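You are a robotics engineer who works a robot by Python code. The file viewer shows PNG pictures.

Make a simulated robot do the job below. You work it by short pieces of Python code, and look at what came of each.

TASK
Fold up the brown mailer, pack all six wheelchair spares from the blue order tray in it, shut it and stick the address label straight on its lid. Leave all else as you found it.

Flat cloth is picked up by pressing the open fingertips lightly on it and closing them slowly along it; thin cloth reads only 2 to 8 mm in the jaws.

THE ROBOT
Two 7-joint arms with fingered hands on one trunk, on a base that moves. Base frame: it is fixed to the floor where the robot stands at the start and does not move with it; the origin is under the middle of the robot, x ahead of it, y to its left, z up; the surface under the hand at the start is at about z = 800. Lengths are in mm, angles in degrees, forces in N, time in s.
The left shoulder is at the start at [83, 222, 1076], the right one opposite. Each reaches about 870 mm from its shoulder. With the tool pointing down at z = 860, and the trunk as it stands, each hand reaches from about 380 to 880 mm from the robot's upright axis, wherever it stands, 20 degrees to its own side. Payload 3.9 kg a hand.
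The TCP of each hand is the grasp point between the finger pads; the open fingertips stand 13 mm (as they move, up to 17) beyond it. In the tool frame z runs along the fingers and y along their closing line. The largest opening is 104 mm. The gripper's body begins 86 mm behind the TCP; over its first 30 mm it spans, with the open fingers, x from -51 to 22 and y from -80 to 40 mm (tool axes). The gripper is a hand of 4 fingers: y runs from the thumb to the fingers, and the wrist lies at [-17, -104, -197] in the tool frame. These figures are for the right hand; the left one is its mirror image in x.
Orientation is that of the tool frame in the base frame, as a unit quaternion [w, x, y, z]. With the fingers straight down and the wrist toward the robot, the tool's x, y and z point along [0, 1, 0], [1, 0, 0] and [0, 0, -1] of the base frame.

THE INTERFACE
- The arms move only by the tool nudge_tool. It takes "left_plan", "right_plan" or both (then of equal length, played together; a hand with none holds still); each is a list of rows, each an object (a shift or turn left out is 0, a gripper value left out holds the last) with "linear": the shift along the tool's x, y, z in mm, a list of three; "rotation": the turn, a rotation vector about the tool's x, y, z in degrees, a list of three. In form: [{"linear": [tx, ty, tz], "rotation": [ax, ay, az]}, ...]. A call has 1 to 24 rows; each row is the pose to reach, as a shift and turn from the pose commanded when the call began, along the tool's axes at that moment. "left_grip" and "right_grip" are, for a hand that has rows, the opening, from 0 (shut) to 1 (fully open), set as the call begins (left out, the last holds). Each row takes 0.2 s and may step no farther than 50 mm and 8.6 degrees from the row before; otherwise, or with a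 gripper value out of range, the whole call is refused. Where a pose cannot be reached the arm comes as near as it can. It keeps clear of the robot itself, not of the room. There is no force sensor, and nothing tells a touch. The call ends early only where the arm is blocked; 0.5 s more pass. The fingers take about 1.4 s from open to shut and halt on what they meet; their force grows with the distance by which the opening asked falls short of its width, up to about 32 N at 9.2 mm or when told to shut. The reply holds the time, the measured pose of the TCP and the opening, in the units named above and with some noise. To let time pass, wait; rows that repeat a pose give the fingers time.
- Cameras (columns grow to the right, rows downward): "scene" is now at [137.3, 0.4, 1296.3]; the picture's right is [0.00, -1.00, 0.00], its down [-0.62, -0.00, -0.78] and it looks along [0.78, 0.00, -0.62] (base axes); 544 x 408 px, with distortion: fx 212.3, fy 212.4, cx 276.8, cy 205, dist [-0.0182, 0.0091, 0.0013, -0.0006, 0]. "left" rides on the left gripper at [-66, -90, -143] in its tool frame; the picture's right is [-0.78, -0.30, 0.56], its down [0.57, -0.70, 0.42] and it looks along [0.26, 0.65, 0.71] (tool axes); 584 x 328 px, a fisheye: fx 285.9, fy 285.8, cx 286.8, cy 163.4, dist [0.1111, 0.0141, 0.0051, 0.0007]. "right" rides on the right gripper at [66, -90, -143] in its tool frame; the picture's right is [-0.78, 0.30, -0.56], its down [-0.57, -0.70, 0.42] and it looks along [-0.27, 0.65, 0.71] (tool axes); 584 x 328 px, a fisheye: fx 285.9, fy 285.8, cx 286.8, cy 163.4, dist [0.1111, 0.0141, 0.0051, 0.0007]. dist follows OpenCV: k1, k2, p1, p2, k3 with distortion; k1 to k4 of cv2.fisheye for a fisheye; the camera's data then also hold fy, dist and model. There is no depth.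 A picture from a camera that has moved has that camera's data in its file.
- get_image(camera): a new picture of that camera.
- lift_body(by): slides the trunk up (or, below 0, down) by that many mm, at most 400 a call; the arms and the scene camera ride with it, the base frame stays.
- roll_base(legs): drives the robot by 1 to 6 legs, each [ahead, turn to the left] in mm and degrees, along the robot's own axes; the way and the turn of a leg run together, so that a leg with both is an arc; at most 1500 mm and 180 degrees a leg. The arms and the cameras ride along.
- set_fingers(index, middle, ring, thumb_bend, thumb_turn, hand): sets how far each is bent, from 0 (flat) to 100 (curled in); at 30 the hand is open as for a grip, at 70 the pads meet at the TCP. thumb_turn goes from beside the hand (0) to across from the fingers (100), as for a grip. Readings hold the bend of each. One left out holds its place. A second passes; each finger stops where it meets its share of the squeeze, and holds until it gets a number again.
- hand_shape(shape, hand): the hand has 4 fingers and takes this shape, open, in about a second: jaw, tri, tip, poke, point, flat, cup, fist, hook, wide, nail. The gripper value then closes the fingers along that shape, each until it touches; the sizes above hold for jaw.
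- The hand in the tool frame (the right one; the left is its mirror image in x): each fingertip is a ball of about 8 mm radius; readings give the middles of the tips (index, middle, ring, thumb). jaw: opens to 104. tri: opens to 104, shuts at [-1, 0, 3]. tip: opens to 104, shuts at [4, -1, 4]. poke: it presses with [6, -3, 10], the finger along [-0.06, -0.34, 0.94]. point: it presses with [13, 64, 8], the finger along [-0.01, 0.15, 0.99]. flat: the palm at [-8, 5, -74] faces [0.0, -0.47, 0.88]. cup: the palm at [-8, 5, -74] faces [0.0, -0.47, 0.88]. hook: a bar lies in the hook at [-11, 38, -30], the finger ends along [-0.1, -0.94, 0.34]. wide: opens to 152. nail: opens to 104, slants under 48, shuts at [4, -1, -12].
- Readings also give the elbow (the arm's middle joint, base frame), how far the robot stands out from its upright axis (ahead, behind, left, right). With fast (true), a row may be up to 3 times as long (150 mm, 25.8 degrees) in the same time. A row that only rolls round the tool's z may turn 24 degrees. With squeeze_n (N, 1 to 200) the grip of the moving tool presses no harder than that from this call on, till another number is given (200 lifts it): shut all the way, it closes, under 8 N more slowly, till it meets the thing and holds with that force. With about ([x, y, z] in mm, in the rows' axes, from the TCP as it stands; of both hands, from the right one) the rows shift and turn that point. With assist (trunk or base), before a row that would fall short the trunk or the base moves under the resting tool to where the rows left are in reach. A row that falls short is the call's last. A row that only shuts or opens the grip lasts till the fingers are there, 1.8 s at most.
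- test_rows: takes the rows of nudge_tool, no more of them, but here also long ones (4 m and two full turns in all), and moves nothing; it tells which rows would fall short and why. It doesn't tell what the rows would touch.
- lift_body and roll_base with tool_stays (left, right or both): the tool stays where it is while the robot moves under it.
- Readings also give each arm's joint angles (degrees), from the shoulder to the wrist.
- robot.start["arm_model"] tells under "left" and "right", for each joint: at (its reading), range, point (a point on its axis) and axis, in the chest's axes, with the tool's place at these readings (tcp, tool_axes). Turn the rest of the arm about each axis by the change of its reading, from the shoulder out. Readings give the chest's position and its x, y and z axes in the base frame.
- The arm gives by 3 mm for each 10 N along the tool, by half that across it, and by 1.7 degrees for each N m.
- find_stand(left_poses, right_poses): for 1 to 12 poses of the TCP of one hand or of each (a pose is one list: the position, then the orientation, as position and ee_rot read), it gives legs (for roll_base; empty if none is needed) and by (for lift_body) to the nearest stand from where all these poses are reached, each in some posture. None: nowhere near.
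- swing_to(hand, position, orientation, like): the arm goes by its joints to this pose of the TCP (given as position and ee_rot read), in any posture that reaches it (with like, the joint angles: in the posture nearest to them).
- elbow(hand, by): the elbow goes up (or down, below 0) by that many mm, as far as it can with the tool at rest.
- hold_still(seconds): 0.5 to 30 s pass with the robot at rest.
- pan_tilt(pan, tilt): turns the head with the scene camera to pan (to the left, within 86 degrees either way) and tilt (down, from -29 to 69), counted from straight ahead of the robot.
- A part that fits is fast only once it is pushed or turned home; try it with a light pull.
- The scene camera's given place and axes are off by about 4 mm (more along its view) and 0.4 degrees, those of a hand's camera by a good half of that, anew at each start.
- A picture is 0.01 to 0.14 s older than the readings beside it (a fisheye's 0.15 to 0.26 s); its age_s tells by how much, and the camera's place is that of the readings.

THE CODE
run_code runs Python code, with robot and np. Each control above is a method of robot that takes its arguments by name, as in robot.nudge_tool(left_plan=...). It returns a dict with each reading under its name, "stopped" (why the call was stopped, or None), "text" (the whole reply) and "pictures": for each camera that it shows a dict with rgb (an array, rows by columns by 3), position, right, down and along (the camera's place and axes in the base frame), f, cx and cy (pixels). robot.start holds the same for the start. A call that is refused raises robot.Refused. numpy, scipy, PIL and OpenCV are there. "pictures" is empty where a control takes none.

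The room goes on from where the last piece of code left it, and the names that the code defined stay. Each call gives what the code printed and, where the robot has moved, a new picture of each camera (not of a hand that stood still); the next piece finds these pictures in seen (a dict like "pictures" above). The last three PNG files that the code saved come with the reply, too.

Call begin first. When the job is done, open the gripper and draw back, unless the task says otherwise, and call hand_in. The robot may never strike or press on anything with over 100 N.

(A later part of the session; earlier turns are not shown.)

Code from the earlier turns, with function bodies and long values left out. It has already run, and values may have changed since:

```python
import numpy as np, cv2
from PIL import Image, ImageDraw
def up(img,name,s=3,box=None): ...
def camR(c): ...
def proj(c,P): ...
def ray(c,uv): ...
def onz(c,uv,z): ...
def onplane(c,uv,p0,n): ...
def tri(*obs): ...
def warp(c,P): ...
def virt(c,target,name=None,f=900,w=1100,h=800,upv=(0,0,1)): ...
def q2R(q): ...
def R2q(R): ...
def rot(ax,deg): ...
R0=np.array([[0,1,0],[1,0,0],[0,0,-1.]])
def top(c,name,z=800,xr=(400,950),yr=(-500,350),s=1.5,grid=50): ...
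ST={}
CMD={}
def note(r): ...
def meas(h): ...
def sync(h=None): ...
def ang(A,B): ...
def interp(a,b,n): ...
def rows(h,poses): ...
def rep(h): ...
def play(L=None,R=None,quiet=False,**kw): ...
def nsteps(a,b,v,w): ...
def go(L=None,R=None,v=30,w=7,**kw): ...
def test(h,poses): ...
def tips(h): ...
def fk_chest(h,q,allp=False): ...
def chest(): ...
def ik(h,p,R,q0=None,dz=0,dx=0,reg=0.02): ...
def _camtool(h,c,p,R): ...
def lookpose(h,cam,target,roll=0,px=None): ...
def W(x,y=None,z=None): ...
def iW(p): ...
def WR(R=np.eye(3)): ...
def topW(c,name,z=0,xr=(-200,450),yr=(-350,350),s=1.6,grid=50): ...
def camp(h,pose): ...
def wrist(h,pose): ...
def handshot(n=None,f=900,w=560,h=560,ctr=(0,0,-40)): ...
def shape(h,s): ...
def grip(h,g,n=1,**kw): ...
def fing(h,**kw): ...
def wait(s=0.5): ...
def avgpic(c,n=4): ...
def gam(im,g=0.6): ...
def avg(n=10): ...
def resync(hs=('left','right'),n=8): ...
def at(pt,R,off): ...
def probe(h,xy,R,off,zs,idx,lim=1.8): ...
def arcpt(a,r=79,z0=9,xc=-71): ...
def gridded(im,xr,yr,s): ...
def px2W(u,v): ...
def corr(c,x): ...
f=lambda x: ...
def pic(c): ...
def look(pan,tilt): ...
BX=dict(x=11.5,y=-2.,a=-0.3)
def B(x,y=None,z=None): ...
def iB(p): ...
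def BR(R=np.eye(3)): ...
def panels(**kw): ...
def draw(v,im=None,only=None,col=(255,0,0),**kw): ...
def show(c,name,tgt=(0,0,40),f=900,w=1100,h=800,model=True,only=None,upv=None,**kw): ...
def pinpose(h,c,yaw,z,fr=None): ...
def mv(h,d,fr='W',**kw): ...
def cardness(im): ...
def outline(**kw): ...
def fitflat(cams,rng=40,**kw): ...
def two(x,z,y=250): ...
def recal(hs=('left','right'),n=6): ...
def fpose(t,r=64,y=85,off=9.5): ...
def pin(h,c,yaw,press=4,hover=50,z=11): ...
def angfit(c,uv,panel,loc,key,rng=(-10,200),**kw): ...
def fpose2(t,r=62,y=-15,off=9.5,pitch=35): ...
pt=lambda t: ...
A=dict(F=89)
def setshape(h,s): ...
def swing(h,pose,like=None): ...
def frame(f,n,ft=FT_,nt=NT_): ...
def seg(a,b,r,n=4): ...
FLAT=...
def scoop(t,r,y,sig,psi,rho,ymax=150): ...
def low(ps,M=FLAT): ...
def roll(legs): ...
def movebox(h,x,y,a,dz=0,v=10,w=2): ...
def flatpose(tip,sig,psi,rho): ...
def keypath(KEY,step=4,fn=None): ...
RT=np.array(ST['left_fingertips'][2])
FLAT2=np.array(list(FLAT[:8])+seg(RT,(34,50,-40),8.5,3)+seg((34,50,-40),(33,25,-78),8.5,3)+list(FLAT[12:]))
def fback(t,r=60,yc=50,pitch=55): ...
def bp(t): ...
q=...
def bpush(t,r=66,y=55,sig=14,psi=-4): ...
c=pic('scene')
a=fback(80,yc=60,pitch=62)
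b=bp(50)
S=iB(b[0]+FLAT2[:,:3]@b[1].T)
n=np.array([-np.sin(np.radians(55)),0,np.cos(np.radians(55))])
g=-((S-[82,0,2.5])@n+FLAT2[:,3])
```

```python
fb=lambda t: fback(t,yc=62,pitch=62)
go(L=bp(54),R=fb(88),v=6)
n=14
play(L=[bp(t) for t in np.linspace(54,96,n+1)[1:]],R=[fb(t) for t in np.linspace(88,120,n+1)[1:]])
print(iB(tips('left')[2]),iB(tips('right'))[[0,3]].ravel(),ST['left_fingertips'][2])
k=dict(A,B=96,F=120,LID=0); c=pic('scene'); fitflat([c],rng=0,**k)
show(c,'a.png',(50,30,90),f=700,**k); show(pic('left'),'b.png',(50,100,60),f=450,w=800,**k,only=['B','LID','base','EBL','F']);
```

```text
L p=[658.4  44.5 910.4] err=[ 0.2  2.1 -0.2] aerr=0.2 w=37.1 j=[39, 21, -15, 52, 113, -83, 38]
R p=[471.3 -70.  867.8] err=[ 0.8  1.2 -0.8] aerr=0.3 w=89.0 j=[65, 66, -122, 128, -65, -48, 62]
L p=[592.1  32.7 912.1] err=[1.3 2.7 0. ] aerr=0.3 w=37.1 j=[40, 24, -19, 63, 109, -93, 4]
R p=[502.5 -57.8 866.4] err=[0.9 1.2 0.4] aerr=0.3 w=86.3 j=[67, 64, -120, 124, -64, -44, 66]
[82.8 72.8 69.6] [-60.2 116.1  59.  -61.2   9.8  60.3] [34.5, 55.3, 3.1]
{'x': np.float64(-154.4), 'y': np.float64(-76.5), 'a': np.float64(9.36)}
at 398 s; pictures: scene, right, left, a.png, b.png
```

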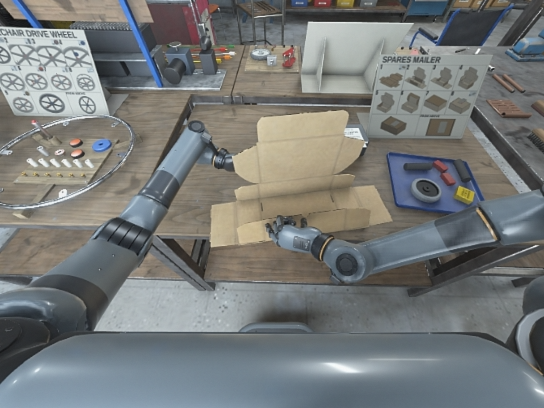

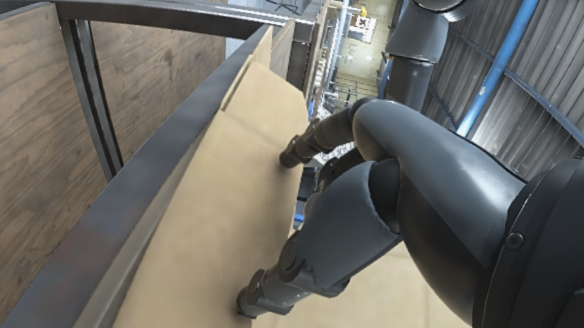

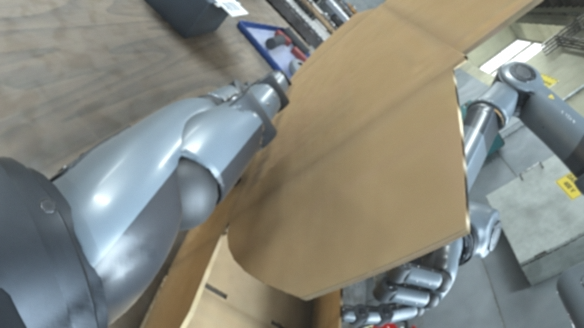

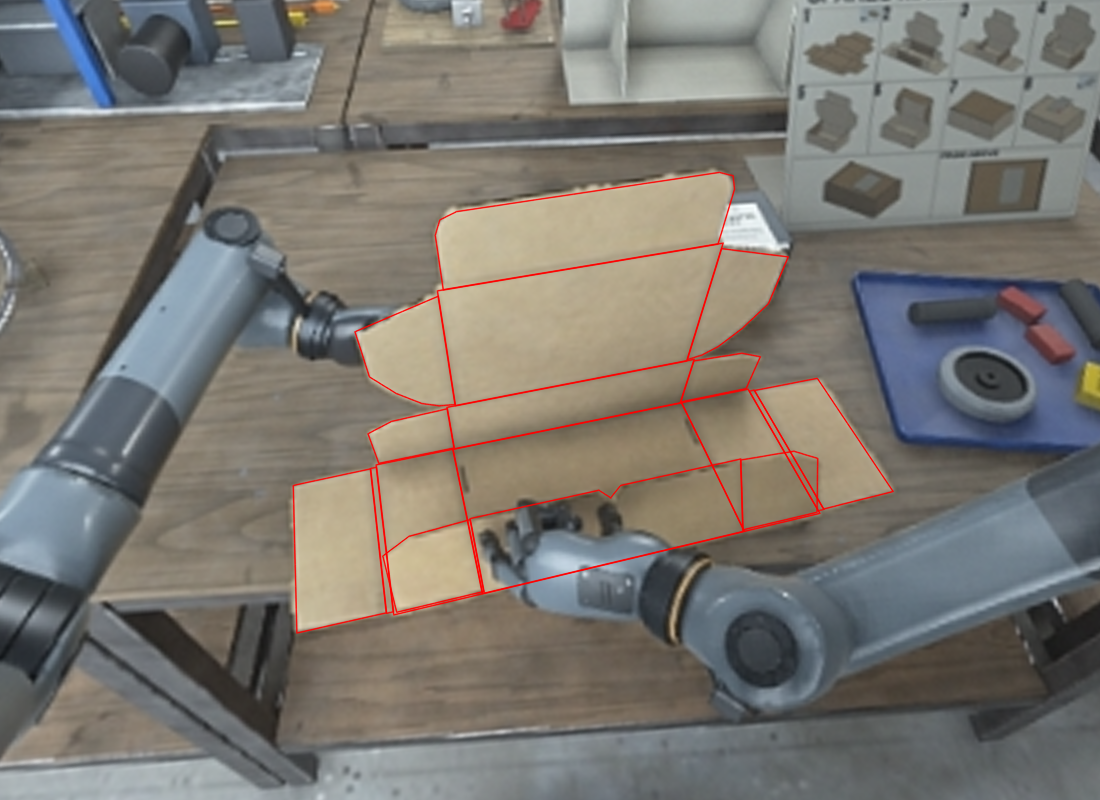

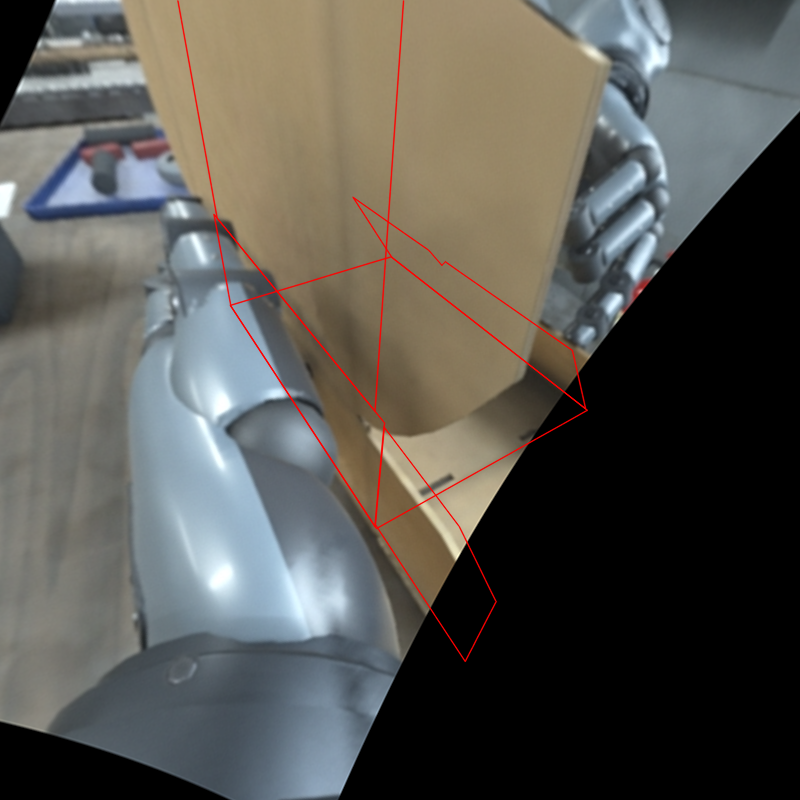

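```python
n=12
play(L=[bp(t) for t in np.linspace(96,133,n+1)[1:]],R=[fb(t) for t in np.linspace(120,126,n+1)[1:]])
k=dict(A,B=131,F=127,LID=3); c=pic('scene'); fitflat([c],rng=0,**k); show(c,'a.png',(50,30,90),f=700,**k)
print(iB(tips('left')[2]),iB(tips('right'))[[0,3]].ravel())
n=16
play(L=[bp(t) for t in np.linspace(133,78,n+1)[1:]],R=[fb(t) for t in np.linspace(126,76,n+1)[1:]])
A.update(B=89,F=89,LID=0); c=pic('scene'); fitflat([c],rng=0,**A)
show(c,'b.png',(50,30,90),f=700,**A); show(pic('left'),'c.png',(50,100,60),f=450,w=800,**A,only=['B','LID','base','EBL','F']);
```

```text
L p=[542.9  16.8 888.4] err=[1.6 0.1 2.4] aerr=0.6 w=37.1 j=[28, 28, -21, 87, 102, -86, -6]
R p=[505.5 -56.2 863.7] err=[-2.2 -0.   0.6] aerr=0.3 w=87.8 j=[67, 64, -119, 122, -67, -42, 70]
{'x': np.float64(-154.6), 'y': np.float64(-73.4), 'a': np.float64(11.36)}
[46.2 65.3 59.1] [-52.5 112.9  58.5 -54.7   9.4  55.9]
L p=[612.4  40.5 917.6] err=[-0.4  0.3 -0.2] aerr=0.2 w=37.1 j=[37, 24, -16, 62, 111, -88, 20]
R p=[457.5 -76.3 863.7] err=[ 0.5  0.4 -0.6] aerr=0.2 w=88.8 j=[64, 66, -123, 128, -69, -46, 63]
{'x': np.float64(-159.7), 'y': np.float64(-70.2), 'a': np.float64(12.93)}
at 404 s; pictures: scene, right, left, a.png, b.png, c.png
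```

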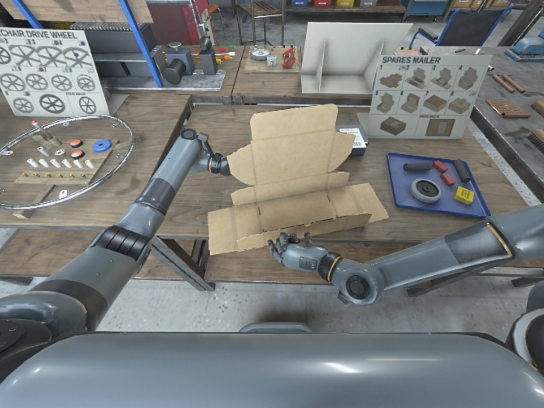

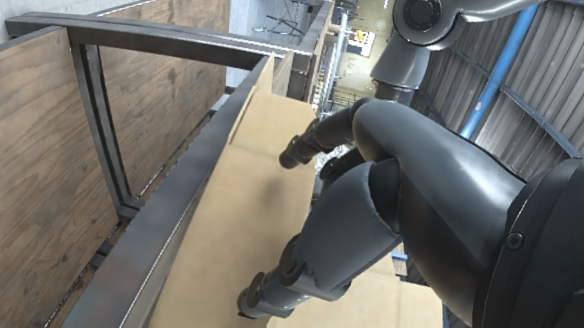

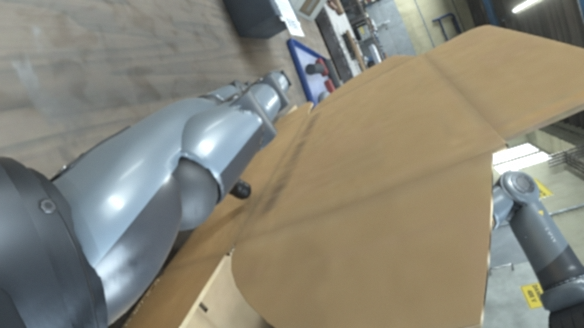

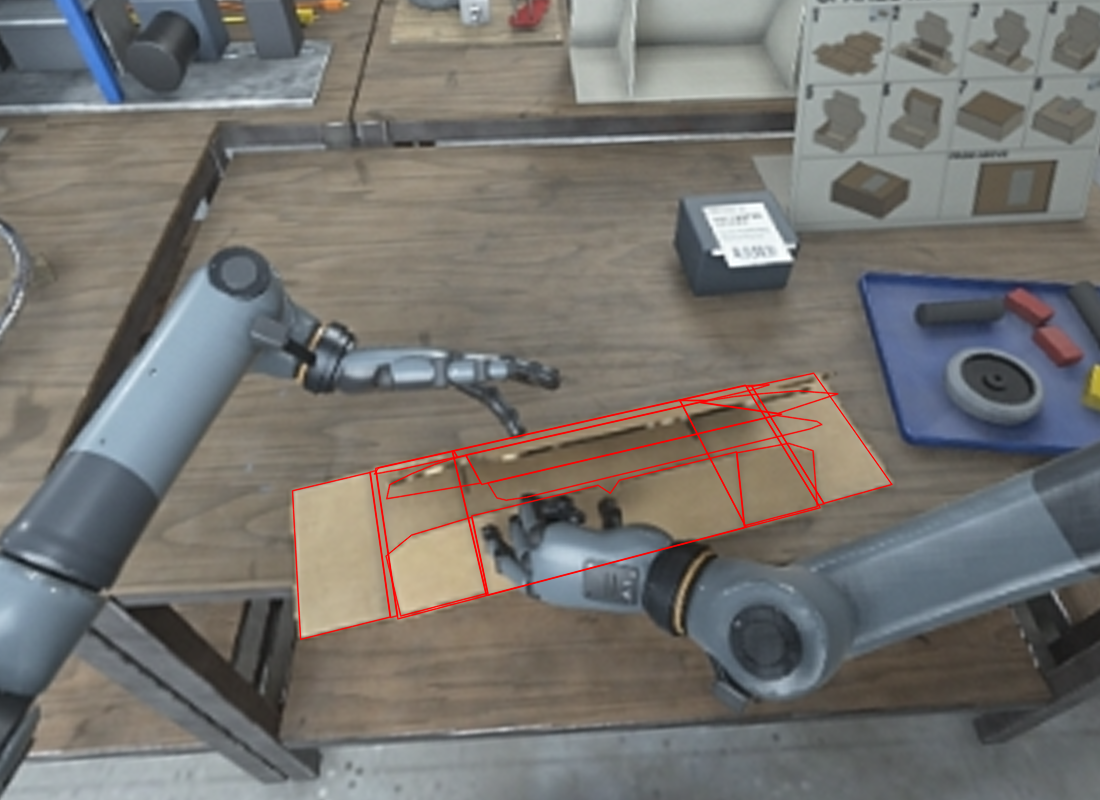

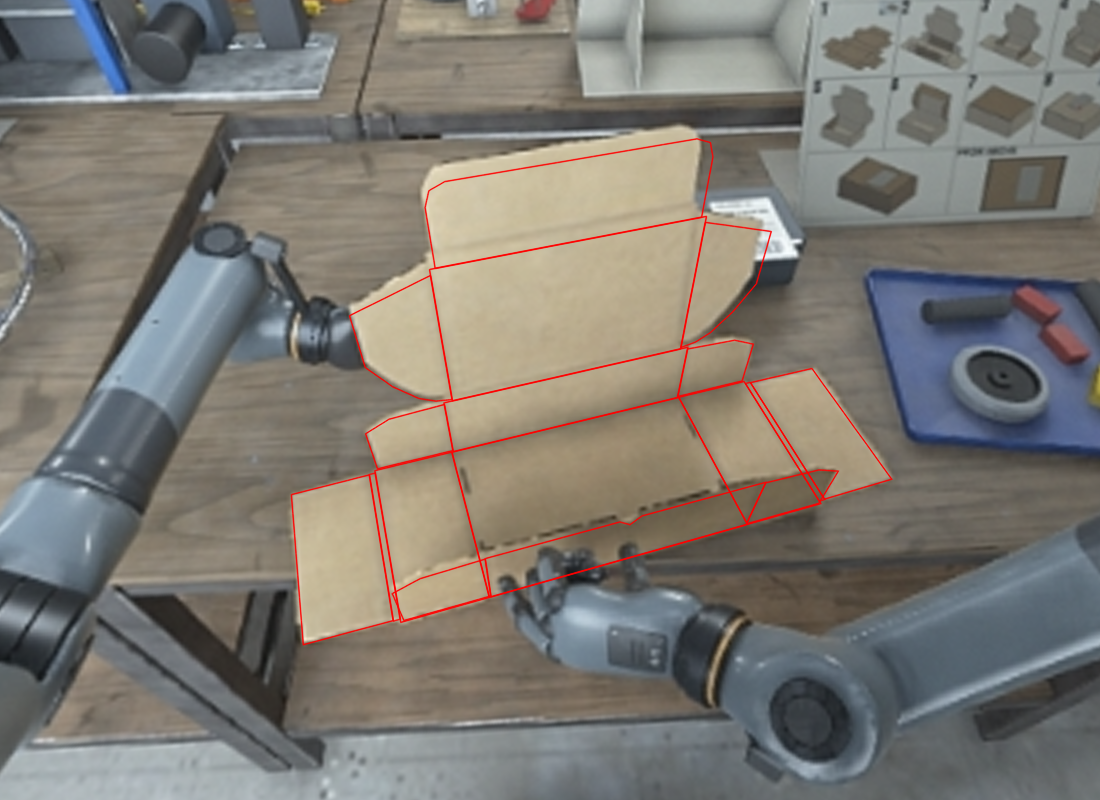

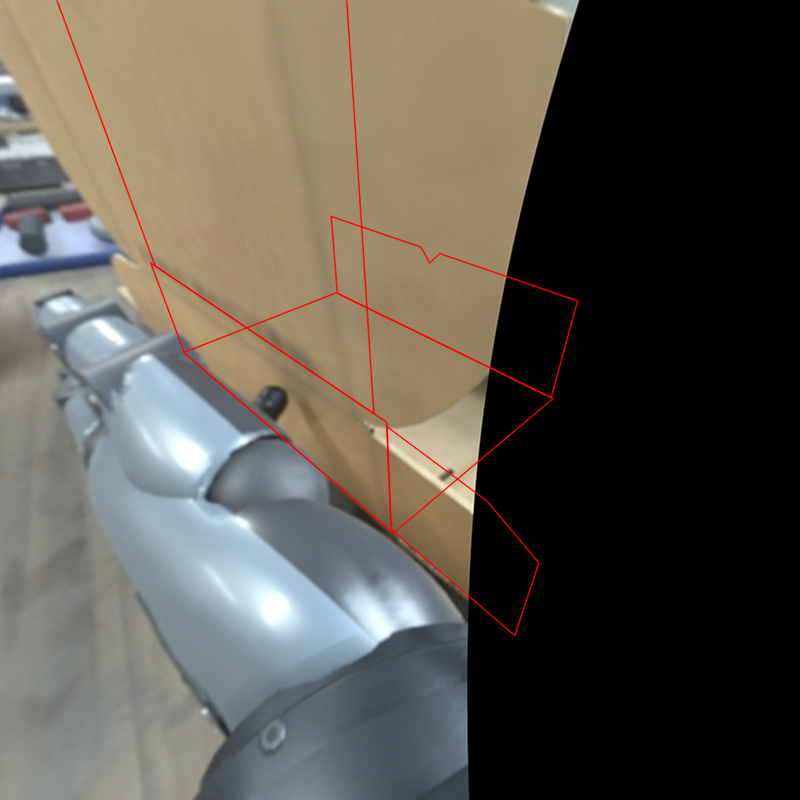

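```python
mv('left',(15,150,20),fr='B',v=20,quiet=True)
mv('right',(-20,-60,70),fr='B',v=20,quiet=True)
pl=lookpose('left',B(-40,400,210),B(0,100,40),20,px=(420,170)); print(iW(pl[0]),iW(wrist('left',pl)),ik('left',*pl))
go(L=[(CMD['left'][0]+[0,0,60],None),pl])
cl=pic('left'); c=pic('scene'); fitflat([c,cl],rng=0,**A)
vl=show(cl,'a.png',(0,100,70),f=800,w=1100,h=900,**A,only=['B','LID','base','EBL','F','EFL']); vs=show(c,'b.png',(0,0,60),f=1000,**A);
```

```text
[-174.4  220.4  103.3] [-249.2  402.2  209.4] (array([ -9.1,  30.7,  11.1, 120.6,  87.1, -69.3, -21.9]), 0.016886679532670656)
L p=[498.6 193.6 905.5] err=[1.9 1.5 2.2] aerr=0.4 w=37.1 j=[-11, 41, 8, 120, 94, -60, -22]
{'x': np.float64(-165.4), 'y': np.float64(-72.9), 'a': np.float64(11.15)}
at 411 s; pictures: scene, right, left, a.png, b.png
```

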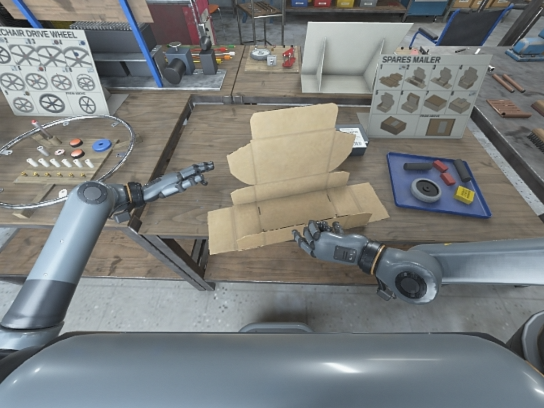

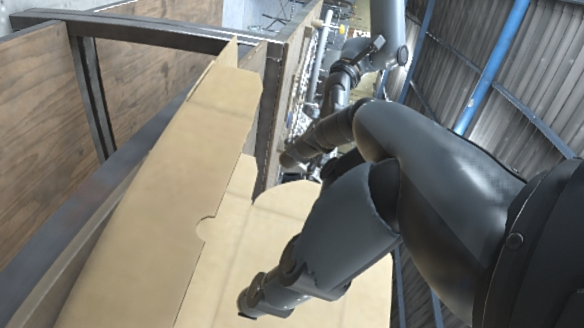

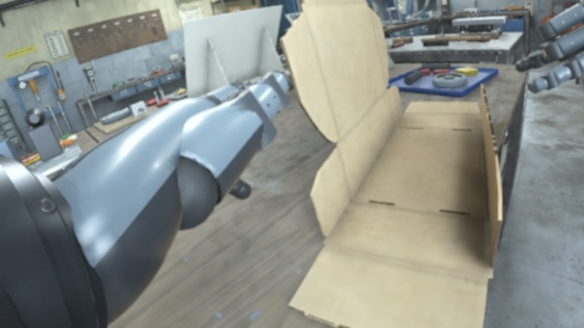

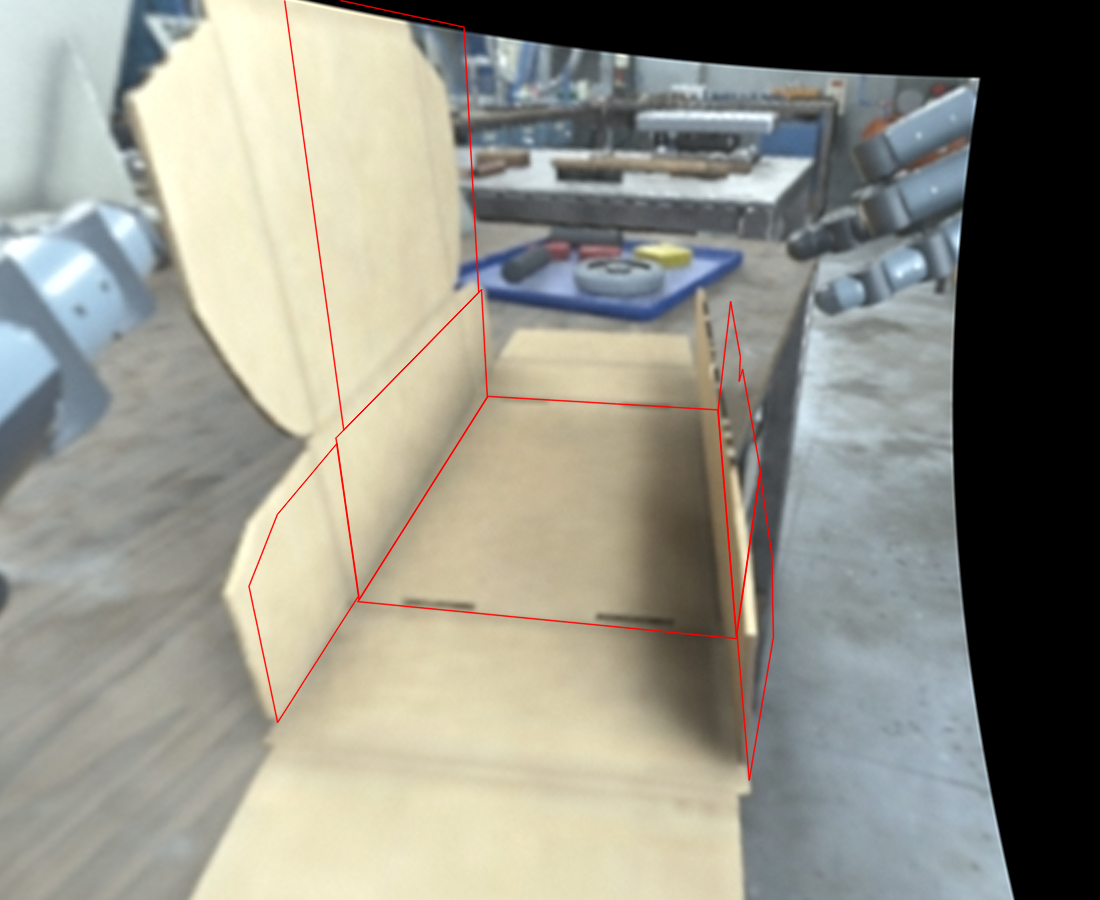

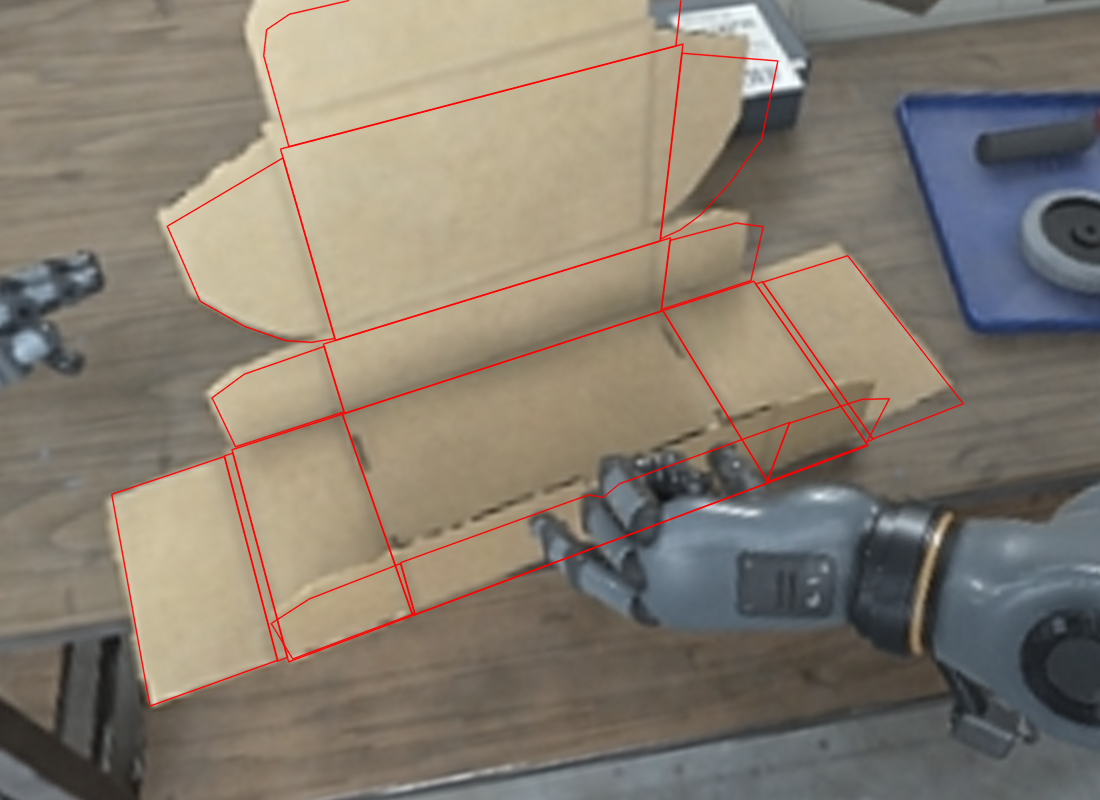

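```python
lib6=r'''
from scipy.optimize import brentq
def _chain(base,tip,L,k,side):
    base=np.array(base,float); tip=np.array(tip,float); d=tip-base; D=np.linalg.norm(d); e=d/D
    s=np.array(side,float); s=s-e*(s@e); s/=np.linalg.norm(s)
    def pts(b):
        a=np.array([0,-b,-b*(1+k)]); return np.cumsum(np.stack([np.cos(a),np.sin(a)],1)*np.array(L)[:,None],0)
    f=lambda b: np.linalg.norm(pts(b)[-1])-D
    b=0 if f(0)<=0 else (brentq(f,0,2.1) if f(2.1)<0 else 2.1)
    P_=pts(b); g=np.arctan2(P_[-1,1],P_[-1,0]); P_=P_@np.array([[np.cos(g),-np.sin(g)],[np.sin(g),np.cos(g)]])*D/np.linalg.norm(P_[-1])
    return [base]+[base+p[0]*e+p[1]*s for p in P_]
def handmodel(h,T=None):
    T=np.array(ST[h+'_fingertips'] if T is None else T,float); m=np.array([1 if h=='right' else -1,1,1.]); T=T*m; S=[]; N=[]
    def add(a,b,r,n,nm):
        for p in np.linspace(a,b,n): S.append(np.r_[p*m,r]); N.append(nm)
    for i,(nm,b) in enumerate([('idx',(11,25,-77)),('mid',(-11,27,-78)),('ring',(-33,24,-80))]):
        e=T[i]-b; c=_chain(b,T[i],[48,28,20],0.66,np.cross(e,[1,0,0]))
        add(c[0],c[1],9.5,4,nm+'P'); add(c[1],c[2],8.5,3,nm+'M'); add((c[2]+c[3])/2,c[3],8,2,nm+'T')
    b=np.array([8,-36,-93.]); c=_chain(b,T[3],[45,32,22],1.0,[0.25,-1,0.2] if T[3][0]<35 or T[3][2]>-40 else [1,-0.3,0])
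    add(c[0],c[1],15,3,'thP'); add(c[1],c[2],10.5,3,'thM'); add((c[2]+c[3])/2,c[3],8.5,2,'thT')
    for x in (6,-13,-33): add((x,15,-86),(x*0.5-8,-45,-128),16,4,'palm')
    add((-17,-58,-136),(-17,-70,-152),36,2,'flange'); add((-17,-104,-197),(-17,-104,-197),72,1,'wrist'); add((66,-90,-143),(66,-95,-150),20,2,'cam')
    return np.array(S),N
def _dpoly(P_,T,pl):
    Q=(P_-T[0])@T[1]; q=((pl-T[0])@T[1])[:,:2].astype(np.float32)
    d=np.array([max(0,-cv2.pointPolygonTest(q,(float(a),float(b)),True)) for a,b,_ in Q])
    return np.hypot(d,Q[:,2])
def clear(h,ps,ang_,M=None,skip=(),n=4,other=None):
    S,N=M or handmodel(h); Pw=ps[0]+S[:,:3]@ps[1].T; Pb=iB(Pw); Pv=iW(Pw); out=[]
    def put(nm,d):
        d=np.array([x if (nm,k) not in skip and ('*',k) not in skip and (nm,'*') not in skip else 999 for x,k in zip(d,N)]); i=d.argmin(); out.append((round(float(d[i])),nm,N[i]))
    for nm,(T,pl) in panels(**ang_).items(): put(nm,_dpoly(Pb,T,pl)-S[:,3]-1.2)
    put('table',np.hypot(np.maximum(Pv[:,2],0),np.maximum(-238+0.025*Pv[:,1]-Pv[:,0],0))-S[:,3])
    put('neigh',np.linalg.norm(np.maximum(np.stack([Pv[:,2]-52,430-Pv[:,1],-232-Pv[:,0]],1),0),axis=1)-S[:,3])
    lo,hi=np.array([90,-345,0]),np.array([235,-225,75]); put('disp',np.linalg.norm(np.maximum(np.maximum(lo-Pv,Pv-hi),0),axis=1)-S[:,3])
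    if other is not None:
        o='left' if h=='right' else 'right'; S2,N2=handmodel(o); P2=other[0]+S2[:,:3]@other[1].T
        put('other',(np.linalg.norm(Pw[:,None]-P2[None],axis=2)-S2[None,:,3]).min(1)-S[:,3])
    return sorted(out)[:n]
def drawhand(v,im,h,ps=None,col=(0,255,0)):
    ps=ps or meas(h); S,N=handmodel(h); Pw=ps[0]+S[:,:3]@ps[1].T; U=proj(v,Pw); Z=(Pw-v['position'])@v['along']
    for u,z,r in zip(U,Z,S[:,3]):
        if z>40: cv2.circle(im,(int(u[0]),int(u[1])),int(v['f']*r/z),col,1,cv2.LINE_AA)
    return im
'''
open('lib6.py','w').write(lib6); exec(lib6)
BX.update(x=-160,y=-71,a=12.8); A.update(F=96,B=84,LID=-1)
c=pic('scene'); v=show(c,None,(-60,30,60),f=800,w=1400,h=800,**A)
im=drawhand(v,drawhand(v,v['im'],'left'),'right'); Image.fromarray(im).save('a.png')
```

```text
at 411 s; pictures: a.png
```

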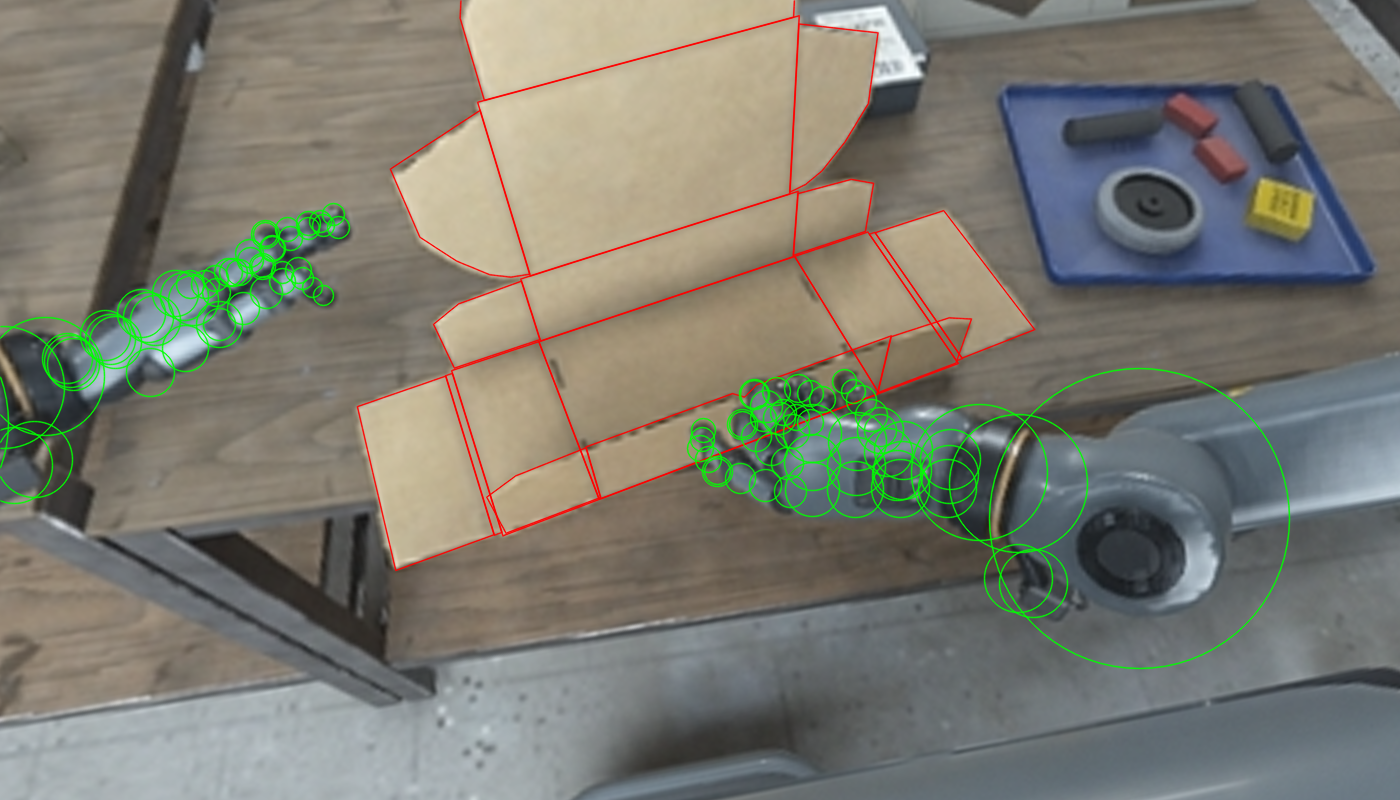

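```python
go(L=(CMD['left'][0]+[0,30,30],None),quiet=True)
setshape('left','point')
IXL=np.array(ST['left_fingertips'][0])
pp=pinpose('right',(12,20),70,11); print('pin',clear('right',pp,A,skip=[('base','*'),('table','*')]),ik('right',*pp,[6,18,-24,118,46,-86,-39]))
def ptpose(h,p,yaw,pitch,roll=0): return at(B(p),BR(rot('z',yaw)@rot('y',-pitch)@rot('x',roll)@R0),ST[h+'_fingertips'][0])
def fpull(t,r=62,y=45):
    a=np.radians(t); return ptpose('left',(-82-r*np.cos(a)+9.5*np.sin(a),y,2+r*np.sin(a)+9.5*np.cos(a)),-20,-8)
for t in (102,96,80,62):
    ps=fpull(t); print(t,clear('left',ps,dict(A,F=min(t,96)),other=pp),ik('left',*ps,[0,20,-30,125,0,-90,40]))
def earp(h,front,e,r=58,z=30,yaw=None,pitch=15):
    s=1 if h=='left' else -1; f=-1 if front else 1; a=np.radians(e); lean=np.tan(np.radians(90-A['F' if front else 'B']))*z
    d=np.array([-f*np.sin(a),s*np.cos(a)]); n=np.array([f*np.cos(a),s*np.sin(a)])
    p=np.array([f*(82+lean),125*s])+r*d+10*n
    if yaw is None: yaw=np.interp(e,[0,90],[45,80]) if front else 90
    return ptpose(h,(p[0],p[1],z),-s*yaw,pitch)
for front in (1,0):
  for e in (-10,0,30,60,90,125):
    ps=earp('left',front,e); k=dict(A,F=87); k['EFL' if front else 'EBL']=max(e,0)
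    if not front: k['EFL']=85
    q,er=ik('left',*ps,[0,30,-10,110,50,-70,-20])
    print(front,e,clear('left',ps,k,skip=[('*','idxT')],other=pp,n=3),q,round(er))
```

```text
left point [30.0, 100.0, 100.0, 100.0, 87.0] [[-12.4, 63.0, -0.5], [11.0, -7.4, -55.6], [29.8, -8.7, -61.3], [-19.2, 30.1, -25.9]]
pin [(20, 'B', 'ringP'), (22, 'LID', 'palm'), (39, 'WR', 'wrist'), (43, 'TK', 'wrist')] (array([ 16.7,  16.3, -22.9, 105.7,  51.3, -86.3, -44.5]), 0.0034262445407243435)
102 [(7, 'F', 'idxT'), (23, 'EFL', 'ringP'), (46, 'other', 'idxP'), (49, 'base', 'idxT')] (array([   3.4,    9.1,  -58.6,  128.1,  -15.9, -103.6,   47.3]), 0.006119953357392864)
96 [(0, 'F', 'idxT'), (26, 'EFL', 'ringP'), (51, 'base', 'idxT'), (52, 'other', 'idxP')] (array([   3. ,    9.1,  -59.5,  128.8,  -16.7, -104.2,   47.7]), 0.006344131010465529)
80 [(0, 'F', 'idxT'), (27, 'EFL', 'ringP'), (53, 'base', 'idxT'), (58, 'table', 'idxT')] (array([   1.6,    9.2,  -62.3,  130.1,  -18.9, -105.2,   48.8]), 0.006969709043862185)
62 [(0, 'F', 'idxT'), (29, 'EFL', 'ringP'), (53, 'base', 'idxT'), (61, 'table', 'idxT')] (array([  -0.4,    9.7,  -65.6,  131. ,  -21.7, -105.2,   50.1]), 0.007671095255502618)
1 -10 [(4, 'EFL', 'idxM'), (41, 'SL', 'idxM'), (43, 'IL', 'ringP')] [-42.8  46.6 -34.4 144.   -8.8 -31.6  20.7] 0
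1 0 [(-6, 'EFL', 'idxM'), (38, 'SL', 'idxM'), (39, 'IL', 'ringP')] [-42.1  44.7 -32.5 144.   -3.9 -32.9  16.2] 0
1 30 [(-5, 'EFL', 'idxM'), (34, 'IL', 'thT'), (34, 'SL', 'thT')] [-35.8  26.1 -17.2 142.9  35.2 -52.4 -27.6] 0
1 60 [(-3, 'EFL', 'idxM'), (34, 'IL', 'thM'), (34, 'SL', 'thT')] [-22.2  30.4 -13.9 135.6  51.1 -59.1 -34.7] 0
1 90 [(0, 'EFL', 'idxM'), (34, 'SL', 'thT'), (35, 'IL', 'midM')] [-10.1  30.6 -14.8 127.4  61.3 -66.1 -42.3] 0
1 125 [(4, 'EFL', 'idxM'), (34, 'SL', 'thT'), (35, 'base', 'thT')] [ -7.4  28.9 -20.6 126.9  55.6 -64.3 -37.8] 0
0 -10 [(7, 'EBL', 'idxP'), (38, 'IL', 'thM'), (38, 'TL', 'thT')] [ 15.2  28.2  -4.8  94.   77.  -82.  -62.9] 0
0 0 [(-2, 'EBL', 'idxM'), (35, 'IL', 'thT'), (36, 'TL', 'thT')] [ 13.2  28.6  -4.6  96.5  77.1 -81.9 -62.3] 0
0 30 [(-1, 'EBL', 'idxM'), (34, 'IL', 'thT'), (34, 'TL', 'thT')] [  7.9  29.2  -5.1 103.8  76.7 -80.8 -60. ] 0
0 60 [(0, 'EBL', 'idxM'), (34, 'IL', 'thM'), (34, 'SL', 'thT')] [  4.5  29.   -7.6 109.4  74.8 -78.6 -56.9] 0
0 90 [(0, 'EBL', 'idxM'), (25, 'EFL', 'idxM'), (29, 'WL', 'palm')] [  4.3  28.2 -11.4 111.8  71.8 -76.1 -53.7] 0
0 125 [(1, 'EBL', 'idxM'), (3, 'WL', 'palm'), (8, 'other', 'idxM')] [  7.7  26.  -15.6 109.9  68.6 -74.  -50.9] 0
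at 413 s; pictures: scene, left
```

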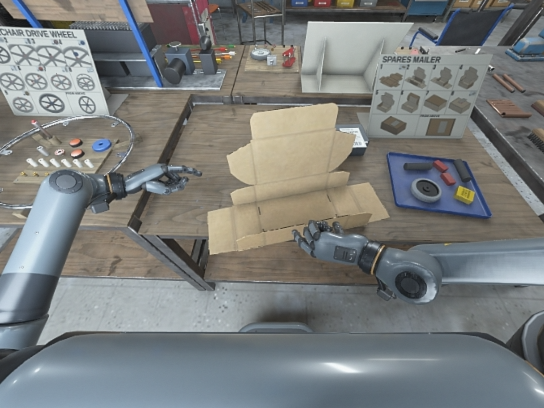

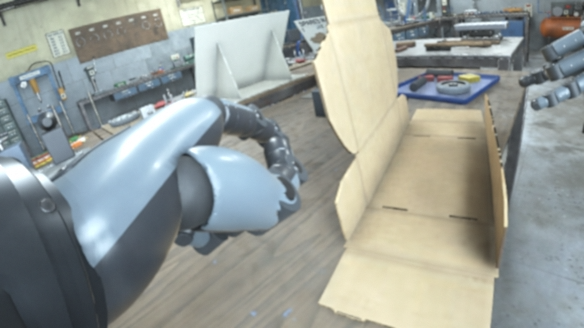

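```python
pp=pinpose('right',(5,5),70,11)
mv('right',(0,0,40),quiet=True)
roll([[-50,0]])
go(R=(pp[0]+[0,0,105]+BR()@[-30,0,0],pp[1]))
r=note(robot.elbow(hand='right',by=-120)); print(rep('right'))
recal()
c=pic('scene'); fitflat([c,pic('right')],rng=0,**A)
pin('right',(5,5),70,8,hover=90)
a=fpull(104,y=40); print(clear('left',(a[0]+[0,0,45],a[1]),A,other=CMD['right']))
go(L=[(CMD['left'][0]+[0,0,40],None),(a[0]+[0,0,60]+BR()@[-40,60,0],a[1]),(a[0]+[0,0,45],a[1])]); go(L=a,v=10)
show(pic('right'),'a.png',(-70,0,30),f=500,upv=BR()[:,1],only=['F','base'],**A);
```

```text
None [  33.6 -137.4   12.6] [-698.2   -0.1 -800. ]
L p=[447.7 213.3 932.1] err=[ 2.   2.9 -1.2] aerr=0.4 w=95.8 j=[-9, 43, 13, 119, 98, -64, -21]
R p=[ 420.1 -151.   973.1] err=[ 7.6  0.  -1.2] aerr=0.3 w=88.8 j=[-28, 74, -9, 144, -96, 10, 80]
R p=[558.7 -92.1 919.2] err=[ 3.8  1.4 -0.9] aerr=0.5 w=88.8 j=[37, 43, -32, 90, -95, 75, 129]
R p=[558.9 -93.4 919.1] err=[ 4.   0.1 -1. ] aerr=0.4 w=88.8 j=[26, 6, 5, 92, -135, 106, 115]
recal left [ 0.8  2.4 -0.2] [1.5 0.5 0.8] 0.32
recal right [ 4.2  1.8 -1.1] [0.6 0.5 0.5] 0.51
{'x': np.float64(-161.3), 'y': np.float64(-70.2), 'a': np.float64(12.78)}
R p=[579.8 -79.5 813.6] err=[-0.8  0.7  6.5] aerr=0.4 w=90.3 j=[25, 14, -7, 76, -127, 86, 110]
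[ 17.1  55.8   9.3  -7.8 -45.2   9.9]
[(21, 'F', 'idxT'), (45, 'other', 'idxM'), (61, 'EFL', 'ringP'), (93, 'base', 'idxT')]
L p=[415.7 106.6 954.6] err=[-24.5 177.4  41.5] aerr=29.4 w=95.8 j=[-4, -9, 0, 144, 26, -103, -9]
L p=[426.3  89.8 911.3] err=[-13.9 160.6  43.2] aerr=29.3 w=95.8 j=[-11, -2, -6, 140, 27, -90, -6]
at 433 s; pictures: scene, right, left, a.png
```

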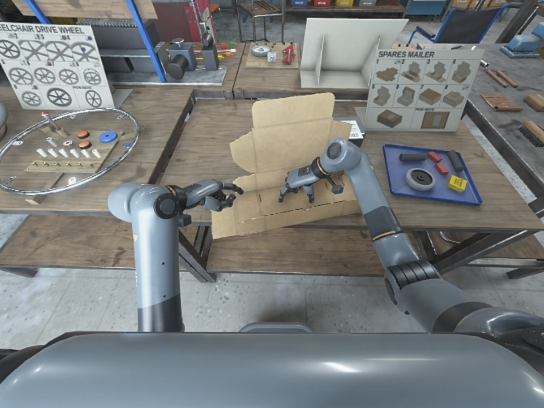

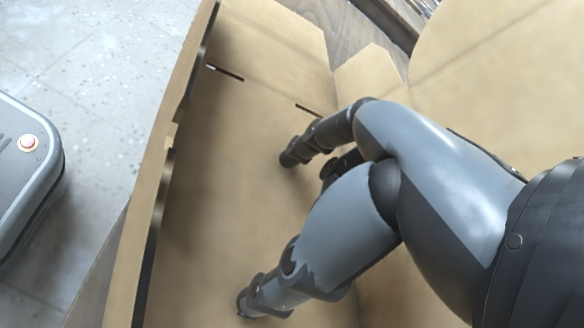

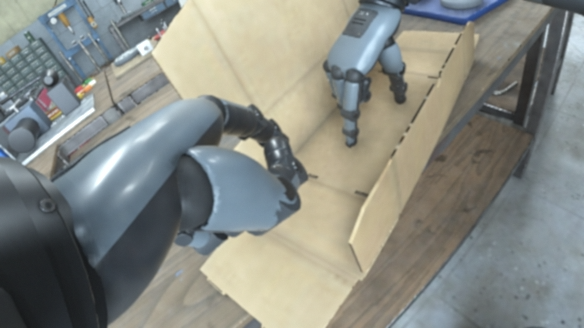

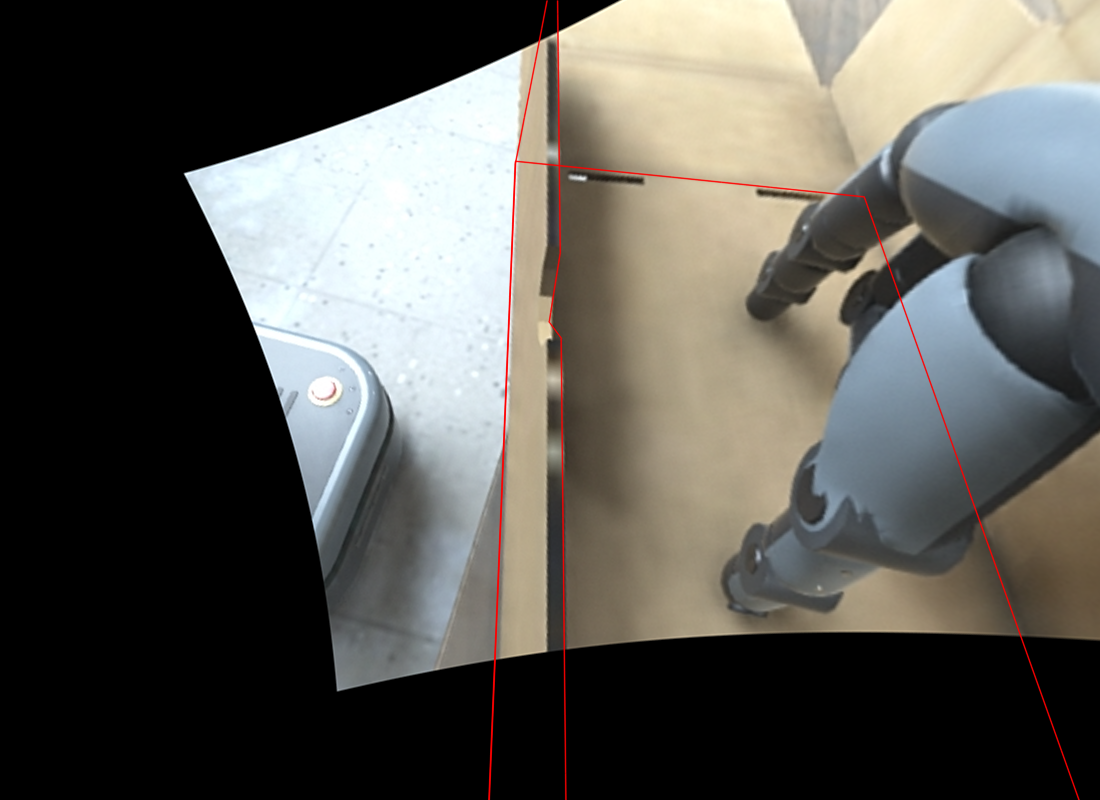

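```python
class Short(Exception): pass
def play(L=None,R=None,quiet=False,tol=13,check=True,**kw):
    pl={k:v for k,v in (('left',L),('right',R)) if v is not None}
    n=max(len(v) for v in pl.values())
    for k in pl: pl[k]=list(pl[k])+[pl[k][-1]]*(n-len(pl[k]))
    i=0
    while i<n:
        a={k+'_plan':rows(k,v[i:i+24]) for k,v in pl.items()}
        if check:
            t=robot.test_rows(**a)['text']
            if not t.startswith('every row is in reach'): print(t[:500]); raise Short('not moved')
        r=note(robot.nudge_tool(**a,**kw)); kw={}
        for k,v in pl.items(): CMD[k]=v[min(i+24,n)-1]
        bad=[k for k in pl if np.linalg.norm(meas(k)[0]-CMD[k][0])>tol or ang(meas(k)[1],CMD[k][1])>5]
        if r['stopped'] or bad:
            print('STOPPED',r['stopped'],r['text'][:300])
            for k in pl: print(rep(k)); sync(k)
            raise Short('stopped')
        i+=24
    if not quiet:
        for k in pl: print(rep(k))
    return r
sync('left')
r=note(robot.elbow(hand='left',by=80)); print(rep('left'))
a=fpull(104,y=40); h1=(a[0]+[0,0,45],a[1])
print(ik('left',*h1)); print(iB(tips('left')[0]))
mid=ptpose('left',(-50,130,125),-30,0)
print(test('left',[mid,h1,a,fpull(80,y=40),fpull(62,y=40)]))
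```

```text
L p=[426.2  89.8 911.2] err=[-0.1  0.  -0.1] aerr=0.0 w=95.8 j=[-10, 47, -16, 142, 42, -60, 26]
(array([  23. ,   15.5,  -54.7,  126.8,    4.1, -108.9,   57.6]), 0.016926223675710613)
[-12.8 178.7 124.9]
every row is in reach
left fingertips at the last pose, as now bent (base frame): [[463.0, -97.0, 862.0], [399.0, -78.0, 928.0], [396.0, -60.0, 933.0], [435.0, -105.0, 893.0]]
at 435 s; pictures: scene
```

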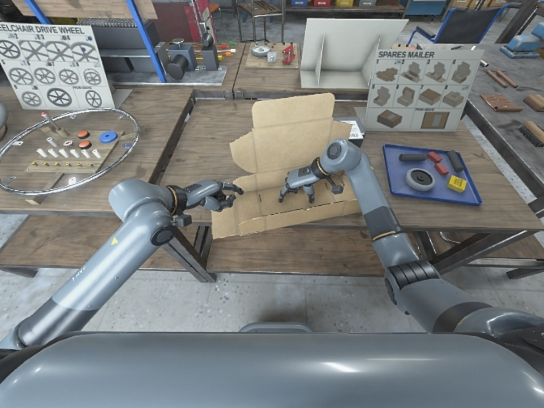

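```python
go(L=[mid,h1]); recal(('left',))
go(L=a,v=10)
play(L=[fpull(t,y=40) for t in np.arange(100,61,-4.75)])
va=show(pic('right'),None,(-70,0,30),f=500,w=800,upv=BR()[:,1],only=['F','base'],**dict(A,F=62))
play(L=[fpull(t,y=40) for t in np.arange(67,106,4.75)]); wait(1)
vb=show(pic('right'),None,(-70,0,30),f=500,w=800,upv=BR()[:,1],only=['F','base'],**dict(A,F=88))
Image.fromarray(np.hstack([va['im'],vb['im']])).save('a.png')
```

```text
L p=[440.1 -70.7 914.7] err=[-0.1  0.1  1.6] aerr=0.3 w=95.8 j=[20, 12, -53, 126, 0, -109, 53]
recal left [0.2 0.9 2. ] [0.6 0.7 0.3] 0.38
L p=[440.3 -70.  867.5] err=[ 0.1  0.8 -0.6] aerr=0.3 w=95.8 j=[17, 16, -56, 123, -1, -102, 55]
L p=[401.1 -89.5 870.5] err=[1.5 0.6 1. ] aerr=0.2 w=0.0 j=[15, 15, -62, 127, -5, -105, 59]
L p=[441.9 -72.  868.3] err=[ 0.8 -1.6  0.6] aerr=0.3 w=0.0 j=[18, 15, -56, 122, -1, -102, 55]
at 447 s; pictures: scene, left, a.png
```

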